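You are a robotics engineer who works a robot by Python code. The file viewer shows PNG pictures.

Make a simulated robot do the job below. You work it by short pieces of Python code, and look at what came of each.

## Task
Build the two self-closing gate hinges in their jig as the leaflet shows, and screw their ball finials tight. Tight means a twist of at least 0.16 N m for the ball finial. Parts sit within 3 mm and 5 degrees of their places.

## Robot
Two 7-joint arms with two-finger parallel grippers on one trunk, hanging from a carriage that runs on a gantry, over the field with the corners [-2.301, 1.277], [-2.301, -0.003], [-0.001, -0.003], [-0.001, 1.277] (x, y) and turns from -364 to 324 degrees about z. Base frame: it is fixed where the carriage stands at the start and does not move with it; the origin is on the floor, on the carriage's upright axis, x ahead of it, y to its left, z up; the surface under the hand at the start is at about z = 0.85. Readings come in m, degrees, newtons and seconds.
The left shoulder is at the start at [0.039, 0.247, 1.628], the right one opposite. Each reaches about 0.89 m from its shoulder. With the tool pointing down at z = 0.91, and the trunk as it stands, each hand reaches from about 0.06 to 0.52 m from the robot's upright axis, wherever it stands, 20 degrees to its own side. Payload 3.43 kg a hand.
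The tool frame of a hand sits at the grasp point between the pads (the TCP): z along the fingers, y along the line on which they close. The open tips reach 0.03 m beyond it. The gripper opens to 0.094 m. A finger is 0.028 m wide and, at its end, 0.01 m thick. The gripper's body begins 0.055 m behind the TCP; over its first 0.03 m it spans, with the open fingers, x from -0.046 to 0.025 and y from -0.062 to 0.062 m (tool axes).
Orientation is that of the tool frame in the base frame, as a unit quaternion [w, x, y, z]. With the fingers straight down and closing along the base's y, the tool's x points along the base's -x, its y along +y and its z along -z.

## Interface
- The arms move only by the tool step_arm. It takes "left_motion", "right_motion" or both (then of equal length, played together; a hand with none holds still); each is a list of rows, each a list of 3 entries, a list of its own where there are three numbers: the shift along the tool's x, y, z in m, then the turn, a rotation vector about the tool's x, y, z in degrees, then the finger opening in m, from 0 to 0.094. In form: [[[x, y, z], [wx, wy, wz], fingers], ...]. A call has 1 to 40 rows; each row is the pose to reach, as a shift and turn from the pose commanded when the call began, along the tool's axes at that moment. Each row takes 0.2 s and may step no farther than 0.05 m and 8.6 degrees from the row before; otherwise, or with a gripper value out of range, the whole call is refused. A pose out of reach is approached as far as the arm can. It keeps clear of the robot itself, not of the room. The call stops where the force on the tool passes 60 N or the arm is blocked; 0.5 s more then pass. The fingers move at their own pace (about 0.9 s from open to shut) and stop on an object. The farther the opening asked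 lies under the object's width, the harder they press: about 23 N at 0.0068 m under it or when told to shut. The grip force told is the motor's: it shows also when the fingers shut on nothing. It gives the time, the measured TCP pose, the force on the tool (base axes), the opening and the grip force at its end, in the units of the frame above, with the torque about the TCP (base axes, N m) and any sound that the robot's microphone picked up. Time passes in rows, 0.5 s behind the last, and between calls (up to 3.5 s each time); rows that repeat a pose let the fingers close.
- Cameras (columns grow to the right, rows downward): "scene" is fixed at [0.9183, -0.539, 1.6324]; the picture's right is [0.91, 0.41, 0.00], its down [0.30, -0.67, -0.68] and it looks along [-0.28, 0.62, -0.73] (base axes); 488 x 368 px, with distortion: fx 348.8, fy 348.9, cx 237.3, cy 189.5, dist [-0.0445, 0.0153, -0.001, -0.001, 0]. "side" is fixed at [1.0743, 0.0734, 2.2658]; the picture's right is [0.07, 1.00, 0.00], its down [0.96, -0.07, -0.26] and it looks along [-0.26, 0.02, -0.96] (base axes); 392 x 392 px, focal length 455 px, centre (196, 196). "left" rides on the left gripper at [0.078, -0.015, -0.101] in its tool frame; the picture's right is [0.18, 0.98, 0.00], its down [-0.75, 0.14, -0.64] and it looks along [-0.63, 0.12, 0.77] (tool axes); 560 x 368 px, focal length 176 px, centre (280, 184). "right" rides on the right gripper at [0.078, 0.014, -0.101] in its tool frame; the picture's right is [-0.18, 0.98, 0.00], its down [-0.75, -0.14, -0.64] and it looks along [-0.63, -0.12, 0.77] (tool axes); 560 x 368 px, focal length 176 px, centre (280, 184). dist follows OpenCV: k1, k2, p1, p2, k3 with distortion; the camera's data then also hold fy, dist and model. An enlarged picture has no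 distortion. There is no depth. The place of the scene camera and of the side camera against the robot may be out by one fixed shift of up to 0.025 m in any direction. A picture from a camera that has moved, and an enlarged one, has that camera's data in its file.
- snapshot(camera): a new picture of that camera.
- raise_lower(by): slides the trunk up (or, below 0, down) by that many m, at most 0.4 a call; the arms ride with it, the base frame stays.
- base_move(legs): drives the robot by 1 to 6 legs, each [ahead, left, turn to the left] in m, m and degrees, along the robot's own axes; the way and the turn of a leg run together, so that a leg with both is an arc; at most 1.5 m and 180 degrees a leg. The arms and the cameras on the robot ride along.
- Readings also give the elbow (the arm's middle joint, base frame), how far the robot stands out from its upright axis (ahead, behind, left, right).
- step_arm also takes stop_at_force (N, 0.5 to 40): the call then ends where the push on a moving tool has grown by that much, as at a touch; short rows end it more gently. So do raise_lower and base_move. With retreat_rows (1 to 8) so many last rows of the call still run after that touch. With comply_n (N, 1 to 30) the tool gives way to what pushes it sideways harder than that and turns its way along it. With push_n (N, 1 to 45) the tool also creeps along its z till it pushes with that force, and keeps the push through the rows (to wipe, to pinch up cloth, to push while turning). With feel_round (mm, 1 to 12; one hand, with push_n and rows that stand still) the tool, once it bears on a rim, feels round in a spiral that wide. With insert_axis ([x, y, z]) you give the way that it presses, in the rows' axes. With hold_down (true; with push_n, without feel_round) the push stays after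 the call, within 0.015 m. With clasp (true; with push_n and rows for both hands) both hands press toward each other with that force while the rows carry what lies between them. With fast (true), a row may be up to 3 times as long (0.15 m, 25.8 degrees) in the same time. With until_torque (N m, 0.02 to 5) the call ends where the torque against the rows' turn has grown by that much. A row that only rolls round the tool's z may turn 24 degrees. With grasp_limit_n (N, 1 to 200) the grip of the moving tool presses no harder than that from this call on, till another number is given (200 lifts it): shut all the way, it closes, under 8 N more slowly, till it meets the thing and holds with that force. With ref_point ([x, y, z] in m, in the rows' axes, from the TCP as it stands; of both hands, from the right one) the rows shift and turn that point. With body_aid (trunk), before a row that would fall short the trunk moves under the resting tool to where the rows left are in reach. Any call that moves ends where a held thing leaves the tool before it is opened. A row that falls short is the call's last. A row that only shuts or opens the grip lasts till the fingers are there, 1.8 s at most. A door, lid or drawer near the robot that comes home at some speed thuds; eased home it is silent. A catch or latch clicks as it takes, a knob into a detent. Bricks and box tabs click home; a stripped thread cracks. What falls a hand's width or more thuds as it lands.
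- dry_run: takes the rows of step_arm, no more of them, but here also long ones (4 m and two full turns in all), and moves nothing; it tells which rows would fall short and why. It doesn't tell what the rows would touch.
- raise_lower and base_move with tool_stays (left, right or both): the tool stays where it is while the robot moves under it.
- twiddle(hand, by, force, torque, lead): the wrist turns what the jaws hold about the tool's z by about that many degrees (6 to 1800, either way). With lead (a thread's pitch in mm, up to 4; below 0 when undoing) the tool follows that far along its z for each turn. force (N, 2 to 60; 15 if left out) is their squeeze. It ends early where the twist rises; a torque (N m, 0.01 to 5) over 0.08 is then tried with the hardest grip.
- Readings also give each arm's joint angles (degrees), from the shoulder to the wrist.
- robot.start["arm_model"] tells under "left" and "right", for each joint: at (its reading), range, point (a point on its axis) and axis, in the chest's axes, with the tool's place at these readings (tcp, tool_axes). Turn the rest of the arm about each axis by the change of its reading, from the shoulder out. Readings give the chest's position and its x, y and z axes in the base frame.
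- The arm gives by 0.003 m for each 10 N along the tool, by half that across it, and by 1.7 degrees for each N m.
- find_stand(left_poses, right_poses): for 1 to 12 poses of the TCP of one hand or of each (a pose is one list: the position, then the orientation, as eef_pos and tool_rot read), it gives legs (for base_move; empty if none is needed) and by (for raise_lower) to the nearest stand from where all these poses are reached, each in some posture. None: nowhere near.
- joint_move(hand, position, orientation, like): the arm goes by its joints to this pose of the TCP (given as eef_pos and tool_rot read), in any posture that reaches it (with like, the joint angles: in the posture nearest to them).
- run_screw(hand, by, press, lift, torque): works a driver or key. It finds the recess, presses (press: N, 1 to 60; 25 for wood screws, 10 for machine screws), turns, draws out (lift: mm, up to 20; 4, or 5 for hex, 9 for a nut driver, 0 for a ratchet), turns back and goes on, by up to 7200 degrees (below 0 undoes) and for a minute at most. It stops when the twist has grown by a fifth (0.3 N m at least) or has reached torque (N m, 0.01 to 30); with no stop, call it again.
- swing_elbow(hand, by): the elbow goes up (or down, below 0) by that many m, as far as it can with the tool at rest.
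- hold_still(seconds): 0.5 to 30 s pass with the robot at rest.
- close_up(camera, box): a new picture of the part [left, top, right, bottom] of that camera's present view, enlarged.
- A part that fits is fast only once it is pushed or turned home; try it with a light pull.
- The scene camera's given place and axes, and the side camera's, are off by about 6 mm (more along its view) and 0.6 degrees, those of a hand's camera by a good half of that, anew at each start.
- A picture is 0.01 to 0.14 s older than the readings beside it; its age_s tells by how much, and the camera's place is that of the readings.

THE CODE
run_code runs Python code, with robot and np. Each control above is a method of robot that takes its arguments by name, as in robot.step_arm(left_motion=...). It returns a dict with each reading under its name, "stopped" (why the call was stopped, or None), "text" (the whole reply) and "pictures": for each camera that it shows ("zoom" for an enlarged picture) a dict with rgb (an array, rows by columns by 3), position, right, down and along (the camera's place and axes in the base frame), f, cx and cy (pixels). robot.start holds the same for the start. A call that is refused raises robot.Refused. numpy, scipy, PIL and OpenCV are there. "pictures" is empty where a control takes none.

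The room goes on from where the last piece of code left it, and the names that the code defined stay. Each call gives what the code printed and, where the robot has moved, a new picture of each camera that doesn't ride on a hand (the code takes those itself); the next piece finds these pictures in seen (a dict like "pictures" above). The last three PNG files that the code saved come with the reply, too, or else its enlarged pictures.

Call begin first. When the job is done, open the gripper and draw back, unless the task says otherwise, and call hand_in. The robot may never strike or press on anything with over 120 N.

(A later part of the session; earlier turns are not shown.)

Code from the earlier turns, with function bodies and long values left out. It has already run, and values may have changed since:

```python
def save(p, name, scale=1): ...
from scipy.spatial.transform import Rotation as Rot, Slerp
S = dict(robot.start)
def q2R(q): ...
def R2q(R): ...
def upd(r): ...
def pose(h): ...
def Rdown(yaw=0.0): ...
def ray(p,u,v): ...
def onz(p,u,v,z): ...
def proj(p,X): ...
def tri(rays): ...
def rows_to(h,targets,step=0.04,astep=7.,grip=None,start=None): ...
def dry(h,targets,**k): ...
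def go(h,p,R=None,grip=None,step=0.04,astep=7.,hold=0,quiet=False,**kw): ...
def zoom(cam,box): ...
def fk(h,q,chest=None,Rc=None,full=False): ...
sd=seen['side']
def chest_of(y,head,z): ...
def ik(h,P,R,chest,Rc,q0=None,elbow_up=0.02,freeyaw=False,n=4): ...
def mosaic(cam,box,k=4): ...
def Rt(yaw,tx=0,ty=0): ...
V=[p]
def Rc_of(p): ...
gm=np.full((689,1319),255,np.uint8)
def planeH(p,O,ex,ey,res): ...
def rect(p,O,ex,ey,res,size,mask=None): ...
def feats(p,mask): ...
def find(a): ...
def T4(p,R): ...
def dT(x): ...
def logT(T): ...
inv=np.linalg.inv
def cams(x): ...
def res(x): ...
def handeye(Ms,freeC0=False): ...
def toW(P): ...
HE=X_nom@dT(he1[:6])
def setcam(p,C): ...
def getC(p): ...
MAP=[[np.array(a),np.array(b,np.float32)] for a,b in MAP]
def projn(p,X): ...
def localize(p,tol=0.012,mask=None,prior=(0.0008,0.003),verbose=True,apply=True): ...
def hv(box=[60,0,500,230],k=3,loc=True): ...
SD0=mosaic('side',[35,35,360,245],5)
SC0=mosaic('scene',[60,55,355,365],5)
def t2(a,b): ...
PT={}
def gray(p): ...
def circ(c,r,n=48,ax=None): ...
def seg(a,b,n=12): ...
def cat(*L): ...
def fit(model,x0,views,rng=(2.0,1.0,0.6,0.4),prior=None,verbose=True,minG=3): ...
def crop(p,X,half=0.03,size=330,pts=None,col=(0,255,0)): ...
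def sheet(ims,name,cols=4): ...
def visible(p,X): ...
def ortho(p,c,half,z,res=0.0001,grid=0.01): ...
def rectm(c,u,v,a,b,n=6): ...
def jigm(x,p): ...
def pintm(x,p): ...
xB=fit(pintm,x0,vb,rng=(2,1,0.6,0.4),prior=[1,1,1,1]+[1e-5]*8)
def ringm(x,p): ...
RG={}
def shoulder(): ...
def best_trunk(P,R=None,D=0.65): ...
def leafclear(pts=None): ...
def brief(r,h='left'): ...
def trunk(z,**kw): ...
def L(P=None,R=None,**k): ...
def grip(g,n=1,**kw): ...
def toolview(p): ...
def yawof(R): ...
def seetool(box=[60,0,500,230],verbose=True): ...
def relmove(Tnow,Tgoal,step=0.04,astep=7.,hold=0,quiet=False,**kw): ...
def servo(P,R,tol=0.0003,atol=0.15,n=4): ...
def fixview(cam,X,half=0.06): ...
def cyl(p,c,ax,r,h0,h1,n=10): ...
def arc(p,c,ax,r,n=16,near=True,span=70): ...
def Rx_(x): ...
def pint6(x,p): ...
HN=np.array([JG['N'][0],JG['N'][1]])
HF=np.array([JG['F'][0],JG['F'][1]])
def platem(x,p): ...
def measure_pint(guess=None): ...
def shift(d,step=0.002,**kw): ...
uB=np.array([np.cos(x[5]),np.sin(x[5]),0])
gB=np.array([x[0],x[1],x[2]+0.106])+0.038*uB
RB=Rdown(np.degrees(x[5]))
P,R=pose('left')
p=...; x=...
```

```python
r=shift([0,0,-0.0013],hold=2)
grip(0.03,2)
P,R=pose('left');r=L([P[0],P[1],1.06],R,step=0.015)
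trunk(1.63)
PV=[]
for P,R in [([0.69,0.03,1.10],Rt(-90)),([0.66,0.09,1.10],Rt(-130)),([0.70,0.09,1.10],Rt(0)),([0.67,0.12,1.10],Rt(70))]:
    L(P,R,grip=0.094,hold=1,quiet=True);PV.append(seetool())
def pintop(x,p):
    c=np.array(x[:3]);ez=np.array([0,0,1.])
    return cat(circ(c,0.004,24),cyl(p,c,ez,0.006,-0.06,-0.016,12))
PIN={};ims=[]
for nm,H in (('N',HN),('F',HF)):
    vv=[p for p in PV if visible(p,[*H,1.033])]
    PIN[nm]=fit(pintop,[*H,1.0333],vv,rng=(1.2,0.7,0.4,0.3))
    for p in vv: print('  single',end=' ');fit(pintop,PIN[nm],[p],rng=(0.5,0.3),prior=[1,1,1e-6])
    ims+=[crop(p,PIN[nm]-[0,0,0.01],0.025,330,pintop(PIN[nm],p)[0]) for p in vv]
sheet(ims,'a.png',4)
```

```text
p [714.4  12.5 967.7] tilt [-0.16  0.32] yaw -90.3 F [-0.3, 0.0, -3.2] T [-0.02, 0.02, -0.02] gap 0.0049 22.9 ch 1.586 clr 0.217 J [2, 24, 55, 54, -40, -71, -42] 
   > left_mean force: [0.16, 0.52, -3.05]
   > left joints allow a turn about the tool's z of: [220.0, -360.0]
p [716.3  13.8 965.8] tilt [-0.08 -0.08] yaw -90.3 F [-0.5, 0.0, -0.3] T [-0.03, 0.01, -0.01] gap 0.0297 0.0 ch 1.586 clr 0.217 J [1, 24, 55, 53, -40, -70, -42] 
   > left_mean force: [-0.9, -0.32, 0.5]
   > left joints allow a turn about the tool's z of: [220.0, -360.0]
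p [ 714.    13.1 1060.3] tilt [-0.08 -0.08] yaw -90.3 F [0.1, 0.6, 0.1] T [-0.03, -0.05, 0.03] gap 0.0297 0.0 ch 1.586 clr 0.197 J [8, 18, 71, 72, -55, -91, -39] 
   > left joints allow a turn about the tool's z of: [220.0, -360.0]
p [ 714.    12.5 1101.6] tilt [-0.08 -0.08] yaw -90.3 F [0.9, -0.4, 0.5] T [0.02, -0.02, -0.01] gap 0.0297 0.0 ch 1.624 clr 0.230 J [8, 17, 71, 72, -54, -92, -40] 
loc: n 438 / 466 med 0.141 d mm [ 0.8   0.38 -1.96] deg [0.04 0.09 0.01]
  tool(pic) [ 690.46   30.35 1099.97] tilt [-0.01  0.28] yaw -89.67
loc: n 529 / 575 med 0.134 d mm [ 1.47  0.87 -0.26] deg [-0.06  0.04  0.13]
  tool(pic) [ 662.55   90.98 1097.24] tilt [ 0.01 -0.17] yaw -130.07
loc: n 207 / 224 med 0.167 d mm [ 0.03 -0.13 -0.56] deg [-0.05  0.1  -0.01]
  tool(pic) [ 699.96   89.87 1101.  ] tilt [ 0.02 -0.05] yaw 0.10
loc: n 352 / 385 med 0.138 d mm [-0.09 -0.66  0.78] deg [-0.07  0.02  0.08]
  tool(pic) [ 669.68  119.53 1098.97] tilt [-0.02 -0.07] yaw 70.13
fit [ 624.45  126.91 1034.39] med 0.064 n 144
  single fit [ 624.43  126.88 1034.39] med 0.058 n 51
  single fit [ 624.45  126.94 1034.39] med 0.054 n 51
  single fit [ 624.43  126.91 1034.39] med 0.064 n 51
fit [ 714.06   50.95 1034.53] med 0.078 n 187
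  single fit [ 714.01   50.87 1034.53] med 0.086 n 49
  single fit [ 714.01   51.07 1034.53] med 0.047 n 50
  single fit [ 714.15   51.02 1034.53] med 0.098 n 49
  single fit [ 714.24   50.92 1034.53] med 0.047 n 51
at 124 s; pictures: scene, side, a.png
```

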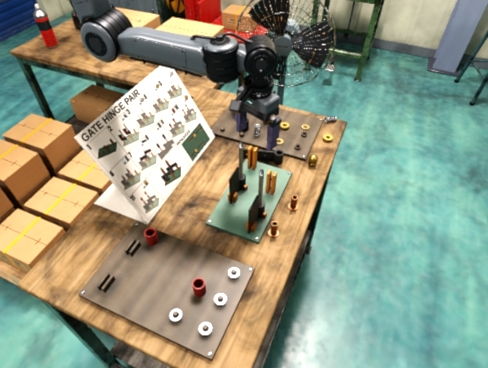

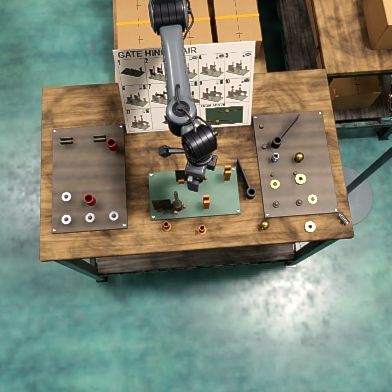

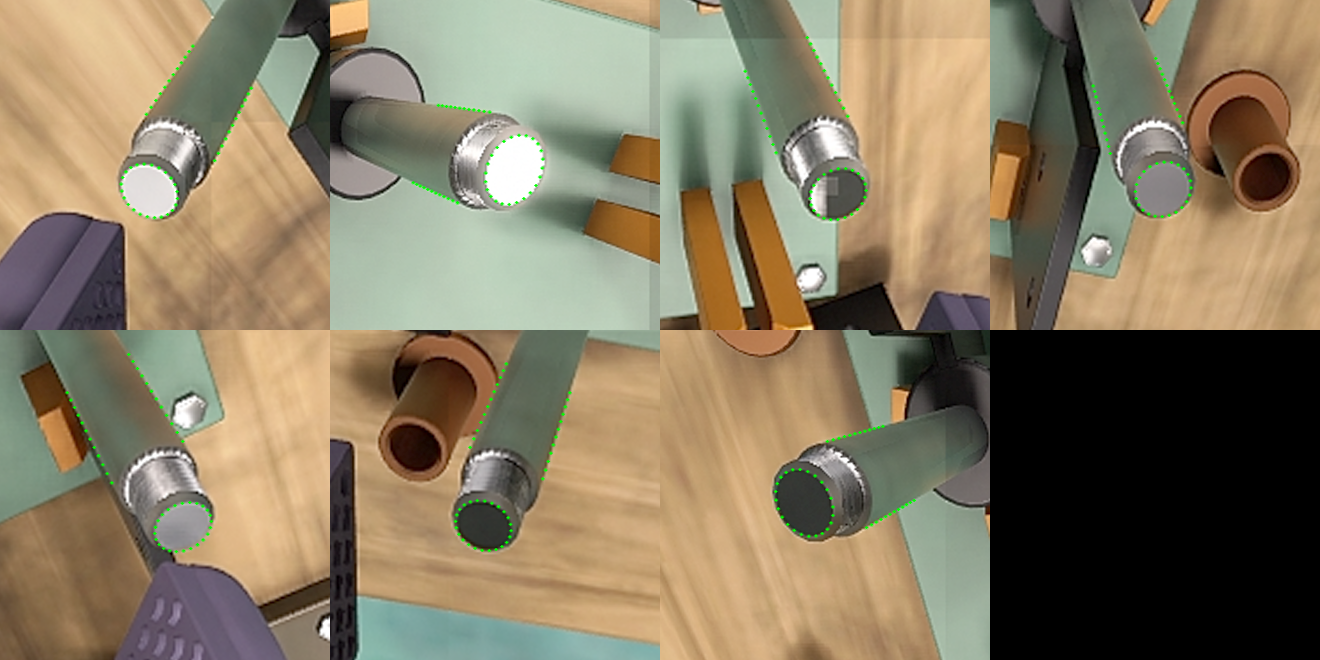

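```python
for b in [(58,583),(62,415)]:
    for a in [(139.6,39.6),(190,37.6),(239,33.4)]:
        print(a,b,tri([ray(sd,*a),ray(SC0,b[0]/0.8,b[1]/0.8)]))
r=L([0.66,0.09,1.11],Rt(0));r=L([0.62,0.05,1.11],Rt(-60))
r=upd(robot.base_move(legs=[[0,0,-20]]));brief(r);print(S['robot x, y, heading'],S['right_eef_pos'],S['right_elbow'])
p=robot.snapshot(camera='right')['pictures']['right'];save(p,'b.png',2)
```

```text
(139.6, 39.6) (58, 583) (array([ 0.0445, -0.0586,  0.7235]), [0.029653300364939045, 0.02965330036493891])
(190, 37.6) (58, 583) (array([-0.2491,  0.1379,  0.3496]), [0.006695723013817381, 0.006695723013817426])
(239, 33.4) (58, 583) (array([-0.6966,  0.4443, -0.2092]), [0.05904414973331325, 0.05904414973331326])
(139.6, 39.6) (62, 415) (array([ 0.1688, -0.0462,  0.9469]), [0.0041788166240095785, 0.004178816624009625])
(190, 37.6) (62, 415) (array([-0.0191,  0.1135,  0.7265]), [0.03313632593429147, 0.033136325934291604])
(239, 33.4) (62, 415) (array([-0.2638,  0.327 ,  0.4475]), [0.08051774921651224, 0.08051774921651228])
p [ 661.1   90.5 1111.6] tilt [-0.23 -0.11] yaw -0.0 F [-0.3, 0.0, -0.2] T [0.02, -0.03, 0.02] gap 0.0941 0.0 ch 1.626 clr 0.187 J [2, 4, 74, 92, -5, -97, -1] 
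   > left joints allow a turn about the tool's z of: [230.0, -240.0]
p [ 617.9   49.5 1110.2] tilt [-0.08  0.31] yaw -59.8 F [0.5, -0.4, 0.6] T [0.02, 0.01, 0.0] gap 0.0941 0.1 ch 1.626 clr 0.182 J [3, -3, 76, 99, -30, -98, -38] 
   > left joints allow a turn about the tool's z of: [170.0, -280.0]
p [ 599.  -160.2 1110.5] tilt [-0.03  0.32] yaw -79.3 F [0.2, 0.0, 0.0] T [-0.02, 0.02, 0.01] gap 0.0941 0.0 ch 1.626 clr 0.182 J [3, -3, 76, 99, -30, -98, -38] 
[-0.0024, 0.0002, -87.4] [-0.2306, -0.4594, 1.1379] [-0.2432, -0.0983, 1.2889]
at 130 s; pictures: scene, side, b.png
```

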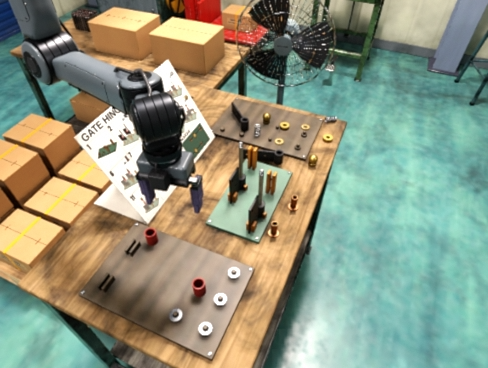

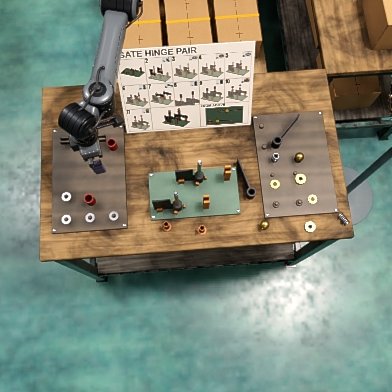

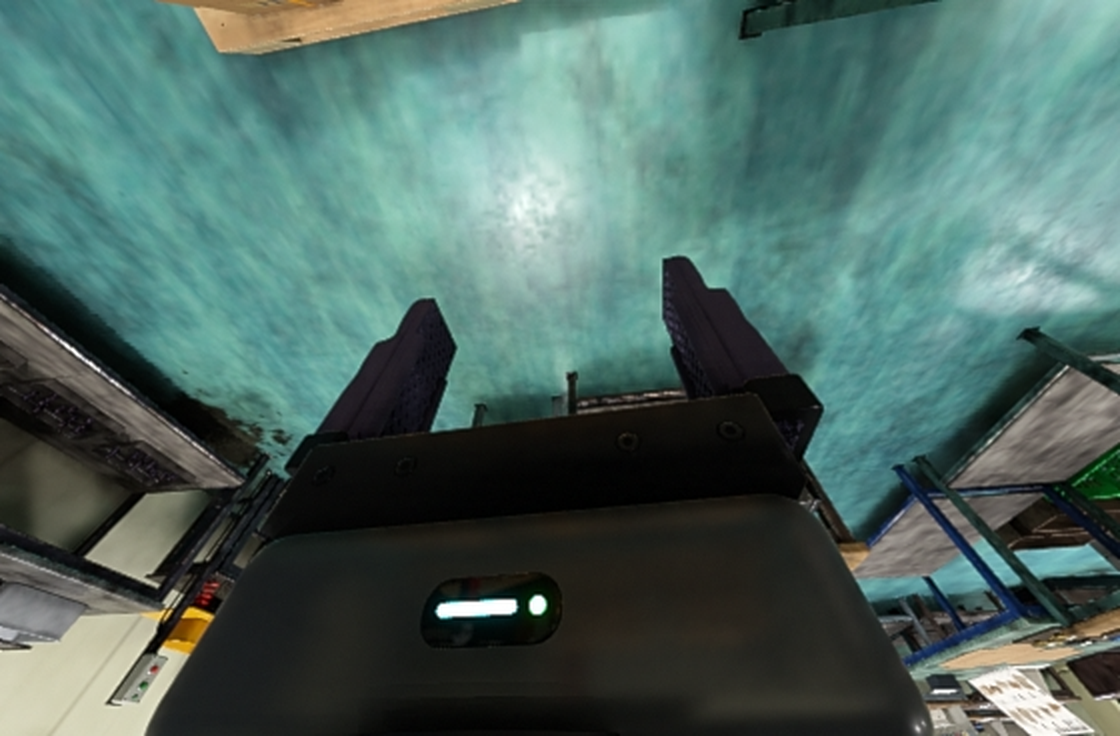

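```python
def on_table(X):
    x,y=X[:,0],X[:,1]
    ok=(x>0.47)&(x<0.845)&(y>-0.375)&(y<0.585)
    ok|=(x>0.28)&(x<=0.47)&((y>0.34)|(y<-0.15))&(y>-0.375)&(y<0.585)
    ok&=~((x>0.57)&(x<0.76)&(y>-0.05)&(y<0.265))
    ok&=~((x>0.41)&(x<0.78)&(y>-0.355)&(y<-0.10))
    ok&=~((x>0.41)&(x<0.785)&(y>0.315)&(y<0.57))
    return ok
def addmap(p,mask=None):
    xy,uv,d=feats(p,mask)[0]
    X=np.array([onz(p,u,v,0.849) for u,v in uv]);ok=on_table(X)
    for c,r_ in [(PT[k],0.04) for k in ('bush1','bush2','strap1','spring2','col2','ball1')]+[([0.63,0.27],0.04),([0.59,0.26],0.04)]:
        ok&=np.linalg.norm(X[:,:2]-np.array(c)[:2],axis=1)>r_
    MAP[0][0]=np.vstack([MAP[0][0],X[ok]]);MAP[0][1]=np.vstack([MAP[0][1],d[ok]]);return int(ok.sum())
print([addmap(p,gm) for p in PV+[V[10]]])
def above(P,R,zsafe=1.10,clear=0.025,grip_=0.045,D=0.65):
    P=np.array(P,float)
    Pa=np.array([P[0],P[1],zsafe])
    d=dry('left',[(Pa,R)]);assert 'every row' in d,d
    L(Pa,R,grip=grip_,step=0.03,quiet=True)
    zs,h=best_trunk(P,R,D);print('trunk',round(zs,3),'h',round(h,3))
    dz=zs-S['chest position'][2];assert zsafe+dz>P[2]+clear-0.004,(zsafe+dz)
    trunk(zs)
    L(P+[0,0,clear],R,step=0.015,hold=1)
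def ringfit(p,c,ro,ri,freez=False,rng=(2,1,0.5,0.3),verbose=True):
    return fit(ringm,[*c,ro,ri],[p],rng=rng,prior=[1,1,1 if freez else 1e-6,1e-6,1e-6],verbose=verbose)
def intool(p,X): return (inv(p['T'])@np.r_[X[:3],1])[:3]
ZW=0.8728
above([*RG['w1'][:2],ZW+0.024],Rt(-90))
p=seetool();x=ringfit(p,RG['w1'][:3],0.0149,0.0068);print(intool(p,x)*1000);ringfit(p,x[:3],0.0149,0.0068,True)
sheet([crop(p,x[:3],0.04,700,ringm(x,p)[0]),crop(fixview('scene',x[:3]),x[:3],0.05,700)],'a.png')
```

```text
[738, 975, 587, 673, 333]
trunk 1.504 h 0.498
p [ 729.8 -155.5  980.2] tilt [0. 0.] yaw -90.2 F [0.4, -0.1, -0.4] T [-0.01, 0.0, 0.02] gap 0.0444 0.0 ch 1.508 clr 0.144 J [5, 20, 77, 69, -31, -90, -49] 
p [ 730.4 -152.1  921.3] tilt [0. 0.] yaw -90.2 F [-0.5, 0.1, -0.5] T [0.0, 0.0, 0.02] gap 0.0444 0.1 ch 1.508 clr 0.156 J [2, 23, 72, 58, -28, -79, -49] 
   > left joints allow a turn about the tool's z of: [240.0, -360.0]
loc: n 61 / 68 med 0.176 d mm [-1.57 -0.78 -0.14] deg [-0.06  0.01  0.06]
  tool(pic) [ 728.89 -152.97  921.23] tilt [-0.01 -0.06] yaw -90.10
fit [ 728.64 -153.86  872.64   14.9     6.8 ] med 0.067 n 67
[-0.8415 -0.2383 48.5917]
fit [ 728.62 -153.72  872.93   14.9     6.8 ] med 0.06 n 68
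at 135 s; pictures: scene, side, a.png
```

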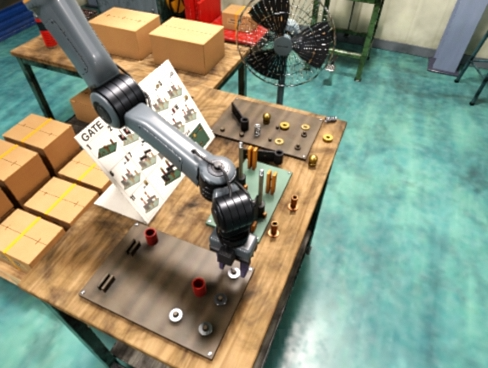

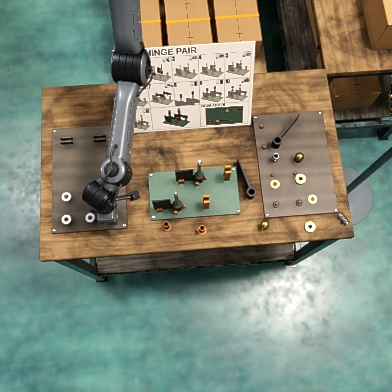

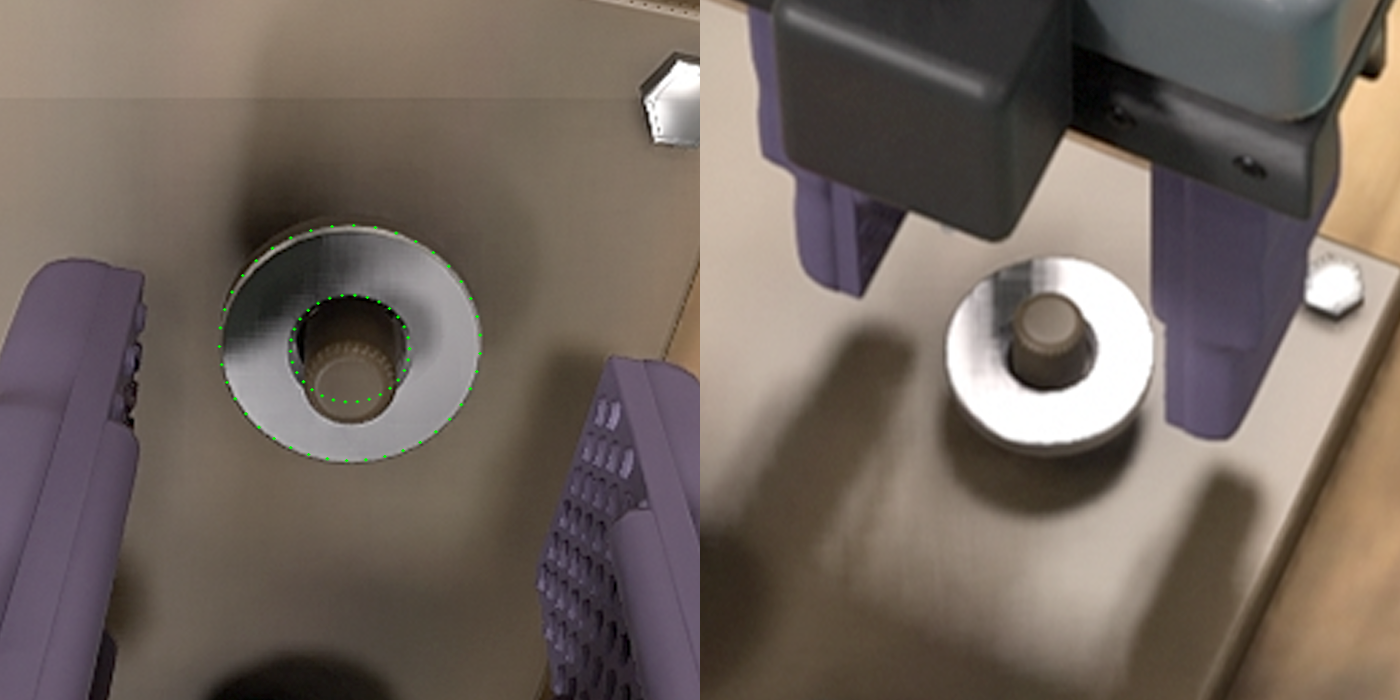

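```python
def descend_to(p,P,R,tol=0.0007,n=2,step=0.004):
    r=relmove(p['T'],T4(P,R),step=step,stop_at_force=4)
    assert not r['stopped']
    for i in range(n+1):
        p=seetool(verbose=False);e=np.array(P)-p['T'][:3,3];print('  err',(e*1000).round(2),'tilt',np.degrees(p['T'][:2,2]).round(2),p.get('loc'))
        if np.abs(e).max()<tol or i==n: break
        Tg=p['T'].copy();Tg[:3,3]+=e*0.8
        relmove(p['T'],Tg,hold=1,quiet=True)
    return p
p=descend_to(p,[x[0],x[1],ZW+0.0235],Rt(-90))
grip(0.0,2)
p=seetool();x=ringfit(p,[x[0],x[1],ZW],0.0149,0.0068);HELD=intool(p,x);print(HELD*1000)
ims=[crop(p,x[:3],0.03,600,ringm(x,p)[0])]
r=shift([0,0,0.03],step=0.003,hold=1)
def held6(x,p,ro,ri):
    R=Rot.from_rotvec([x[3],x[4],0]).as_matrix()
    return cat(circ(x[:3],ro,48,R),circ(x[:3],ri,36,R))
def heldpic(box=[235,115,335,200]):
    z=mosaic('left',box,6);setcam(z,HE);return z
def heldfit(c,ro,ri,z=None,prior=(1,1,0.0005,0.05,0.05)):
    if z is None: z=heldpic()
    m=lambda x,p:held6(x,p,ro,ri)
    x=fit(m,[*c,0,0],[z],rng=(1.5,0.8,0.4,0.3),prior=prior,verbose=False)
    print('held',(x[:3]*1000).round(2),'tilt',np.degrees(x[3:]).round(1))
    return x,crop(z,x[:3],0.03,600,m(x,z)[0])
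xh,im=heldfit(HELD,0.0149,0.0068);sheet(ims+[im],'a.png')
```

```text
p [ 728.4 -154.4  894.8] tilt [0. 0.] yaw -89.7 F [-0.8, 0.8, -0.1] T [0.04, 0.04, 0.02] gap 0.0444 0.1 ch 1.508 clr 0.167 J [2, 24, 69, 51, -25, -73, -49] 
   > left joints allow a turn about the tool's z of: [240.0, -360.0]
  err [0.19 1.17 0.96] tilt [ 0.   -0.04] True
  err [ 0.54  0.08 -0.27] tilt [ 0.07 -0.02] True
p [ 728.6 -154.1  896.9] tilt [0. 0.] yaw -89.7 F [-0.6, 0.6, 0.2] T [-0.01, 0.0, -0.01] gap 0.0293 22.9 ch 1.508 clr 0.166 J [2, 24, 69, 52, -25, -74, -49] 
   > left_mean force: [-0.02, -0.14, 0.05]
   > left joints allow a turn about the tool's z of: [240.0, -360.0]
loc: n 66 / 69 med 0.149 d mm [-0.9   0.13 -0.57] deg [ 0.03 -0.07  0.05]
  tool(pic) [ 727.89 -153.91  896.31] tilt [0.07 0.03] yaw -89.62
fit [ 728.29 -153.89  872.8    14.9     6.8 ] med 0.064 n 62
[ 0.0092  0.3694 23.5099]
p [ 728.8 -153.6  925.5] tilt [0. 0.] yaw -89.7 F [-0.4, 0.3, 0.4] T [0.01, -0.01, 0.02] gap 0.0293 23.4 ch 1.508 clr 0.154 J [2, 22, 72, 59, -28, -80, -48] 
   > left joints allow a turn about the tool's z of: [230.0, -360.0]
held [-0.42  0.1  23.55] tilt [0.1 1.4]
at 142 s; pictures: scene, side, a.png
```

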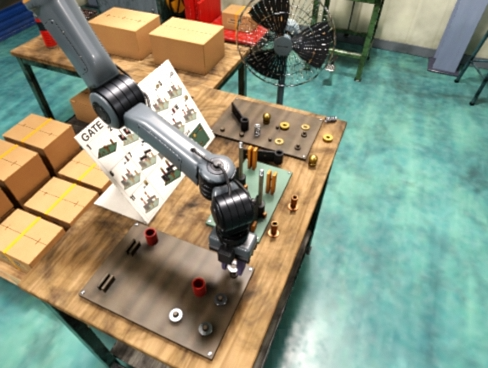

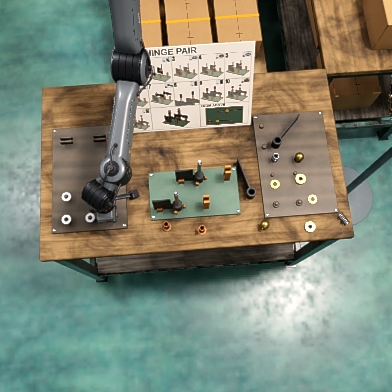

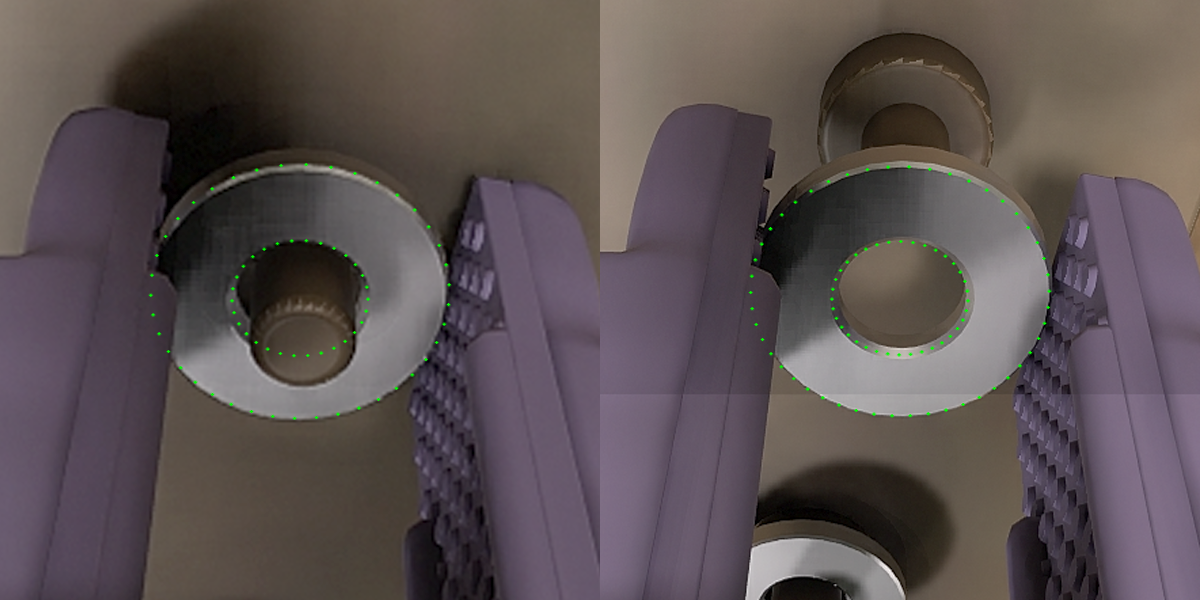

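```python
def heldfit(c,ro,ri,z=None,prior=(1,1,0.0002,0.02,0.02,0.0004,0.0004)):
    if z is None: z=heldpic()
    m=lambda x,p:held6(x,p,x[5],x[6])
    x=fit(m,[*c[:3],0,0,ro,ri],[z],rng=(1.0,0.5,0.3,0.2),prior=prior,verbose=False)
    print('held',(x[:3]*1000).round(2),'tilt',np.degrees(x[3:5]).round(1),'r',(x[5:]*1000).round(2))
    return x,crop(z,x[:3],0.03,600,m(x,z)[0])
xh,im=heldfit([0,0.0002,0.0235],0.0145,0.0071)
def carry(P,R,zsafe=1.10,zs=1.627,step=0.025):
    P0,R0=pose('left');up=min(zs,1.627)-S['chest position'][2]
    if P0[2]+max(up,0)<zsafe-0.003: L([P0[0],P0[1],zsafe-max(up,0)],R0,step=0.02,quiet=True)
    if up>0: trunk(zs)
    Pa=[P[0],P[1],zsafe+max(-up,0)]
    d=dry('left',[(Pa,R)]);assert 'every row' in d,d
    L(Pa,R,step=step,astep=6,quiet=True)
    if up<0: trunk(zs)
    L(P,R,step=0.01,hold=1)
def pinshank(x,p,h0=-0.075,h1=-0.02):
    return cyl(p,x[:3],np.array([0,0,1.]),0.006,h0,h1,20)
def align(nm,pt,z,tol=0.0004,n=4,R=None,gain=0.8):
    # pt: point of the held part in the tool frame, to be put at the pin's axis at height z
    for i in range(n+1):
        p=seetool(verbose=False);T=p['T'];w=(T@np.r_[pt[:3],1])[:3]
        e=np.array([PIN[nm][0],PIN[nm][1],z])-w
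        er=Rot.from_matrix((R if R is not None else Rdown(yawof(T[:3,:3])))@T[:3,:3].T).as_rotvec()
        print('  align err',(e*1000).round(2),np.degrees(er).round(2),p.get('loc'))
        if (np.hypot(*e[:2])<tol and abs(e[2])<0.0015 and np.degrees(np.abs(er).max())<0.45) or i==n: break
        g=1 if np.linalg.norm(e)>0.002 else gain
        Rn=Rot.from_rotvec(er if np.degrees(np.abs(er).max())>0.25 else er*0).as_matrix()@T[:3,:3]
        Tg=T4(w+e*g-Rn@pt[:3],Rn)
        relmove(T,Tg,step=0.005,hold=1,quiet=True)
    p['e']=e
    return p
def look(p,X,half=0.035,name='a.png',pts=None):
    q=fixview('scene',X,half*1.5)
    sheet([crop(p,X,half,700,pts),crop(q,X,half*1.3,700,pts)],name)
carry([*PIN['N'][:2],1.068],Rt(-90))
ptb=xh[:3]+[0,0,0.004]
p=align('N',ptb,1.038)
look(p,PIN['N'],pts=pintop(PIN['N'],p)[0])
```

```text
held [-0.35  0.32 23.5 ] tilt [0.5 0.1] r [14.66  7.2 ]
p [ 728.9 -151.5 1100.4] tilt [0.08 0.08] yaw -89.7 F [0.6, -0.4, -0.3] T [0.0, -0.04, 0.02] gap 0.0293 22.4 ch 1.623 clr 0.235 J [5, 20, 78, 71, -32, -91, -48] 
p [ 626.7  126.4 1067.9] tilt [0.   0.16] yaw -90.2 F [0.0, -0.3, 0.4] T [-0.02, -0.02, -0.02] gap 0.0293 23.0 ch 1.623 clr 0.186 J [-3, 6, 118, 83, -46, -90, -73] 
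   > left joints allow a turn about the tool's z of: [140.0, -360.0]
  align err [-2.14  0.88 -1.57] [-0.11 -0.04 -0.  ] True
  align err [-0.22  0.48  0.23] [-0.13 -0.03 -0.  ] True
  align err [ 1.58 -0.57 -0.07] [-0.11 -0.04 -0.  ] True
  align err [-0.7   0.02 -0.24] [-0.13 -0.04 -0.  ] True
  align err [-0.52 -0.02 -0.19] [-0.11 -0.02 -0.  ] True
at 152 s; pictures: scene, side, a.png
```

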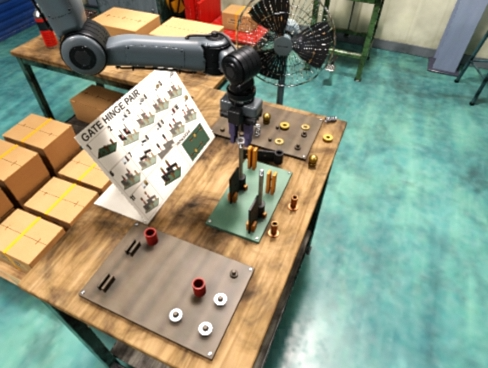

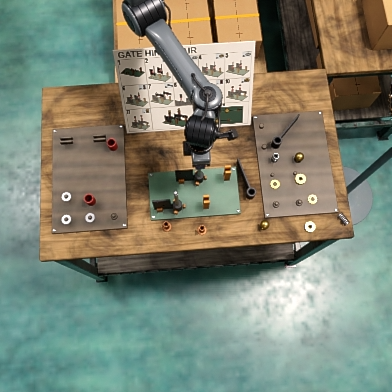

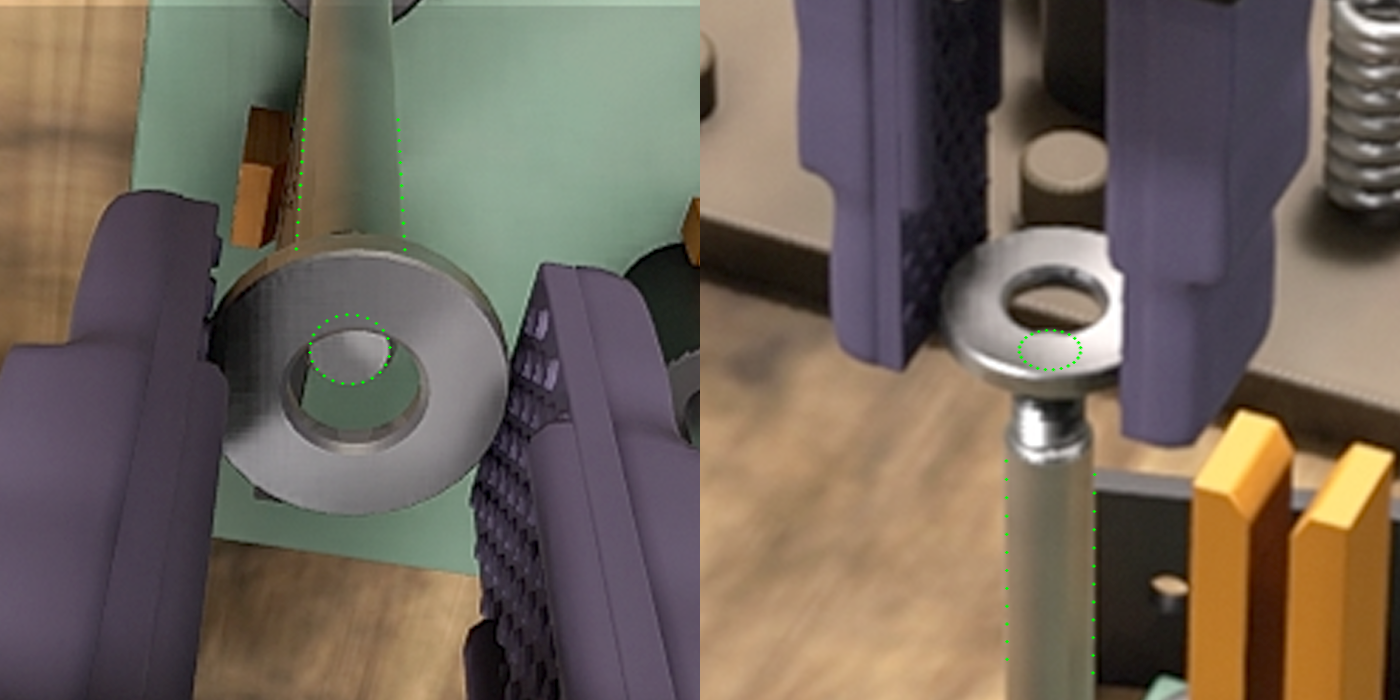

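```python
def w_():
    p=seetool(verbose=False);return p['T'][:3,3]*1000
a=w_();print('rest',(w_()-a).round(2),(w_()-a).round(2))
for d in [[0,0,0],[0,0,0],[0,0,0.001],[0,0,0.001],[0,0,0.001],[0,0,0.001],[0,0,-0.001],[0,0,-0.001],[0.0003,0,0],[0.0003,0,0],[-0.0003,0,0],[-0.0003,0,0],[0,0,-0.001]]:
    shift(d,hold=1,quiet=True);b=w_();print(np.array(d)*1000,'moved',(b-a).round(2),'at',b.round(2),'read',(np.array(S['left_eef_pos'])*1000-b).round(1),S['chest position'],S['left_joint angles']);a=b
```

```text
rest [0.04 0.01 0.  ] [-0.02 -0.01  0.  ]
[0 0 0] moved [-0.07 -0.09 -0.06] at [ 624.59  127.14 1065.64] read [-0.2 -0.7 -0.5] [-0.0015, 0.0007, 1.6231] [-3.5, 5.4, 117.5, 83.2, -46.6, -89.4, -73.4]
[0 0 0] moved [-0.06  0.04 -0.03] at [ 624.53  127.18 1065.61] read [-0.1 -0.8 -0.5] [-0.0015, 0.0007, 1.6231] [-3.5, 5.4, 117.5, 83.2, -46.6, -89.4, -73.4]
[0. 0. 1.] moved [-0.2   0.48  0.59] at [ 624.32  127.66 1066.2 ] read [-0.2 -0.8 -0.5] [-0.0015, 0.0007, 1.6231] [-3.4, 5.5, 117.7, 83.3, -46.7, -89.5, -73.5]
[0. 0. 1.] moved [-0.12 -0.03  0.96] at [ 624.2   127.63 1067.16] read [ 0.  -0.2  0.5] [-0.0015, 0.0007, 1.6231] [-3.3, 5.5, 117.9, 83.4, -46.7, -89.7, -73.5]
[0. 0. 1.] moved [-0.13  0.17  1.58] at [ 624.07  127.8  1068.74] read [ 0.1  0.5 -0.3] [-0.0015, 0.0007, 1.6231] [-3.1, 5.5, 118.1, 83.7, -46.9, -90.0, -73.6]
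[0. 0. 1.] moved [-0.18  0.48  0.59] at [ 623.89  128.28 1069.33] read [-0.8  0.1  1.1] [-0.0015, 0.0007, 1.6231] [-3.0, 5.6, 118.3, 83.8, -47.0, -90.2, -73.7]
[ 0.  0. -1.] moved [-0.11 -0.05 -1.29] at [ 623.79  128.24 1068.04] read [ 0.4  1.2 -0. ] [-0.0015, 0.0007, 1.6231] [-3.1, 5.5, 118.1, 83.6, -46.9, -89.9, -73.6]
[ 0.  0. -1.] moved [ 0.35 -1.02 -1.18] at [ 624.13  127.21 1066.86] read [-0.  -0.3 -0.3] [-0.0015, 0.0007, 1.6231] [-3.3, 5.5, 117.8, 83.4, -46.7, -89.6, -73.4]
[0.3 0.  0. ] moved [ 0.93  0.5  -0.06] at [ 625.07  127.71 1066.8 ] read [ 0.9 -0.7  1. ] [-0.0014, 0.0007, 1.6231] [-3.4, 5.6, 117.7, 83.2, -46.7, -89.6, -73.5]
[0.3 0.  0. ] moved [-0.03 -0.04  0.06] at [ 625.04  127.67 1066.86] read [ 1.  -0.8  0.9] [-0.0015, 0.0007, 1.6231] [-3.4, 5.6, 117.7, 83.2, -46.7, -89.6, -73.5]
[-0.3  0.   0. ] moved [-0.97 -0.54  1.03] at [ 624.07  127.13 1067.89] read [-0.4 -0.6 -0.1] [-0.0015, 0.0006, 1.6231] [-3.1, 5.5, 117.9, 83.6, -46.8, -89.8, -73.5]
[-0.3  0.   0. ] moved [-0.27  0.58 -1.01] at [ 623.8   127.72 1066.88] read [ 0.5 -0.   0.2] [-0.0014, 0.0007, 1.6231] [-3.3, 5.4, 117.9, 83.5, -46.8, -89.7, -73.5]
[ 0.  0. -1.] moved [ 0.22 -0.04 -0.99] at [ 624.03  127.68 1065.89] read [ 0.9 -0.6  0.5] [-0.0015, 0.0007, 1.6231] [-3.4, 5.4, 117.7, 83.3, -46.7, -89.4, -73.4]
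at 159 s; pictures: scene, side, 618_zoom.png, 619_zoom.png, 620_zoom.png
```

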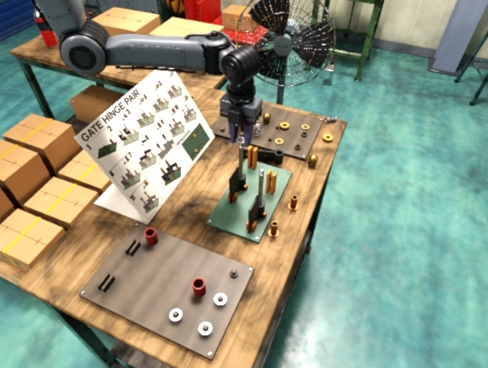

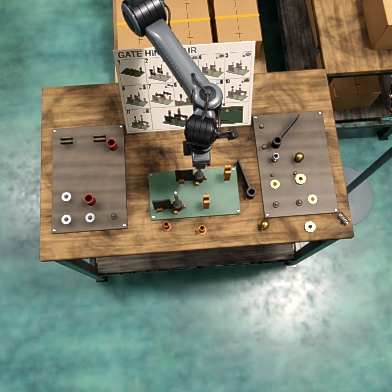

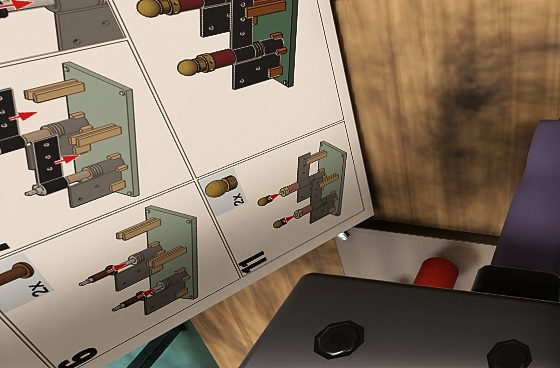

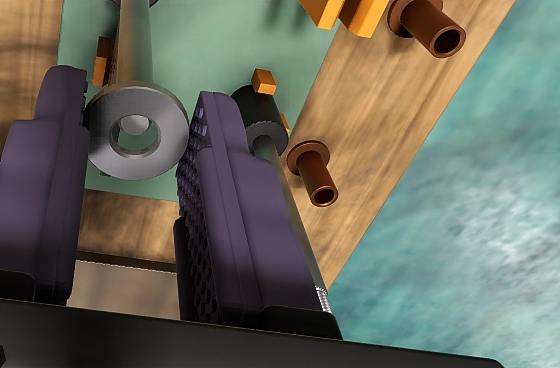

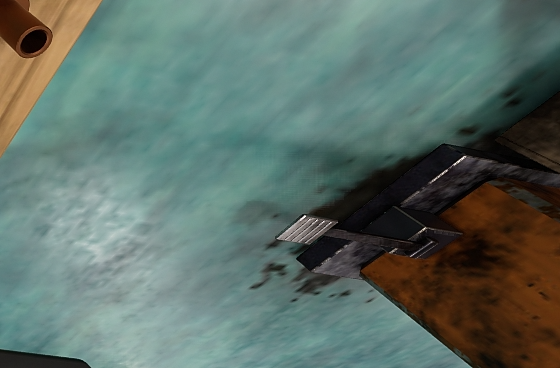

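```python
def align(nm,pt,z,n=3,R=None):
    k=0
    for i in range(n+3):
        p=seetool(verbose=False);T=p['T'];w=(T@np.r_[pt[:3],1])[:3]
        e=np.array([PIN[nm][0],PIN[nm][1],z])-w
        er=Rot.from_matrix((R if R is not None else Rdown(yawof(T[:3,:3])))@T[:3,:3].T).as_rotvec()
        print('  align err',(e*1000).round(2),np.degrees(er).round(2),p.get('loc'))
        k=1 if np.linalg.norm(e[:2])>0.002 else k+1
        if k>n or (k>1 and np.hypot(*e[:2])<0.0003 and np.degrees(np.abs(er).max())<0.35): break
        Rn=Rot.from_rotvec(er/k if np.degrees(np.abs(er).max())>0.2 else er*0).as_matrix()@T[:3,:3]
        Tg=T4(w+e/k-Rn@pt[:3],Rn)
        relmove(T,Tg,step=0.005,hold=1,quiet=True)
    p['e']=e;p['w']=w
    return p
def down(p,dz,dxy=(0,0),step=0.002,f=4,**kw):
    Tg=p['T'].copy();Tg[:3,3]+=[dxy[0],dxy[1],-dz]
    return relmove(p['T'],Tg,step=step,stop_at_force=f,**kw)
def where(nm,pt):
    p=seetool(verbose=False);w=(p['T']@np.r_[pt[:3],1])[:3];p['w']=w
    print('  part at',((w[:2]-PIN[nm][:2])*1000).round(2),'z %.1f'%(w[2]*1000),'tcp z %.1f'%(p['T'][2,3]*1000),p.get('loc'));return p
p=where('N',ptb)
r=down(p,0.026,(0,-0.0003),step=0.001,f=3)
p=where('N',ptb)
look(p,p['w'])
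```

```text
part at [-0.15  0.47] z 1038.4 tcp z 1065.9 True
p [ 623.7  127.1 1040. ] tilt [0.   0.16] yaw -90.1 F [0.2, -0.6, -0.5] T [-0.03, 0.0, -0.02] gap 0.0293 22.7 ch 1.623 clr 0.186 J [-7, 5, 114, 79, -44, -84, -72] 
   > left joints allow a turn about the tool's z of: [190.0, -360.0]
  part at [-0.23 -0.23] z 1013.1 tcp z 1040.6 True
at 165 s; pictures: scene, side, a.png
```

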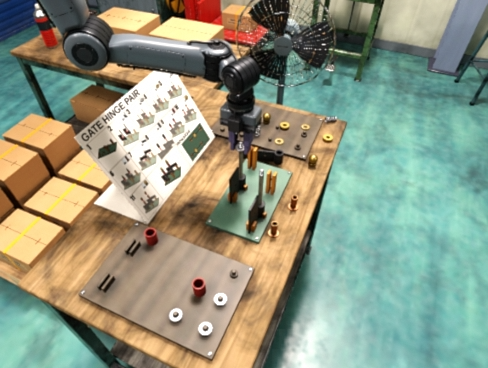

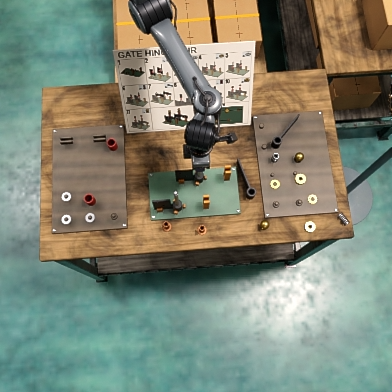

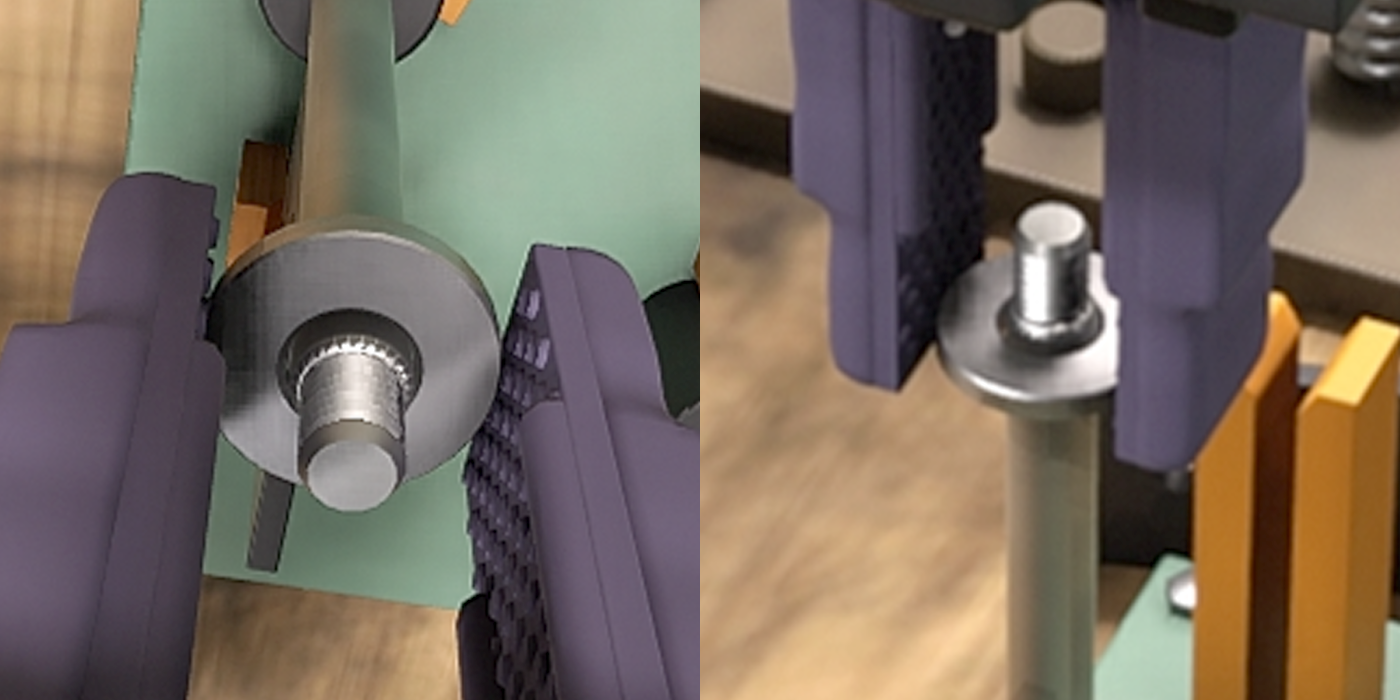

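```python
r=down(p,p['T'][2,3]-0.985,(0.0001,0.0001),step=0.003,f=4)
p=where('N',ptb)
grip(0.040,3)
p=seetool(verbose=False)
r=down(p,-(1.10-p['T'][2,3]),step=0.02,f=4)
def stackpic(nm,z,name='a.png',half=0.03):
    X=[*PIN[nm][:2],z];p=seetool(verbose=False)
    ims=[crop(p,X,half,500),crop(fixview('scene',X),X,half,500),crop(fixview('side',X),X,half,500)]
    sheet(ims,name);return p
p=stackpic('N',0.91)
```

```text
p [623.5 128.1 985. ] tilt [-0.08  0.08] yaw -90.2 F [0.5, -1.6, -0.1] T [-0.03, 0.03, 0.02] gap 0.0293 23.0 ch 1.623 clr 0.187 J [-12, 6, 105, 67, -37, -72, -72] 
   > left joints allow a turn about the tool's z of: [250.0, -360.0]
  part at [0.02 0.12] z 957.0 tcp z 984.5 True
p [623.6 128.2 985. ] tilt [-0.08  0.08] yaw -90.2 F [1.0, -1.1, -0.1] T [0.0, -0.02, -0.01] gap 0.0402 0.1 ch 1.623 clr 0.187 J [-12, 5, 105, 67, -37, -72, -72] 
   > left_mean force: [-0.07, -0.73, -0.14]
   > left joints allow a turn about the tool's z of: [250.0, -360.0]
p [ 623.5  126.8 1098.4] tilt [0.08 0.08] yaw -90.2 F [0.4, 0.8, -1.1] T [0.0, -0.01, 0.02] gap 0.0402 0.0 ch 1.623 clr 0.188 J [1, 8, 123, 89, -51, -97, -75] 
   > left joints allow a turn about the tool's z of: [120.0, -340.0]
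at 175 s; pictures: scene, side, a.png
```

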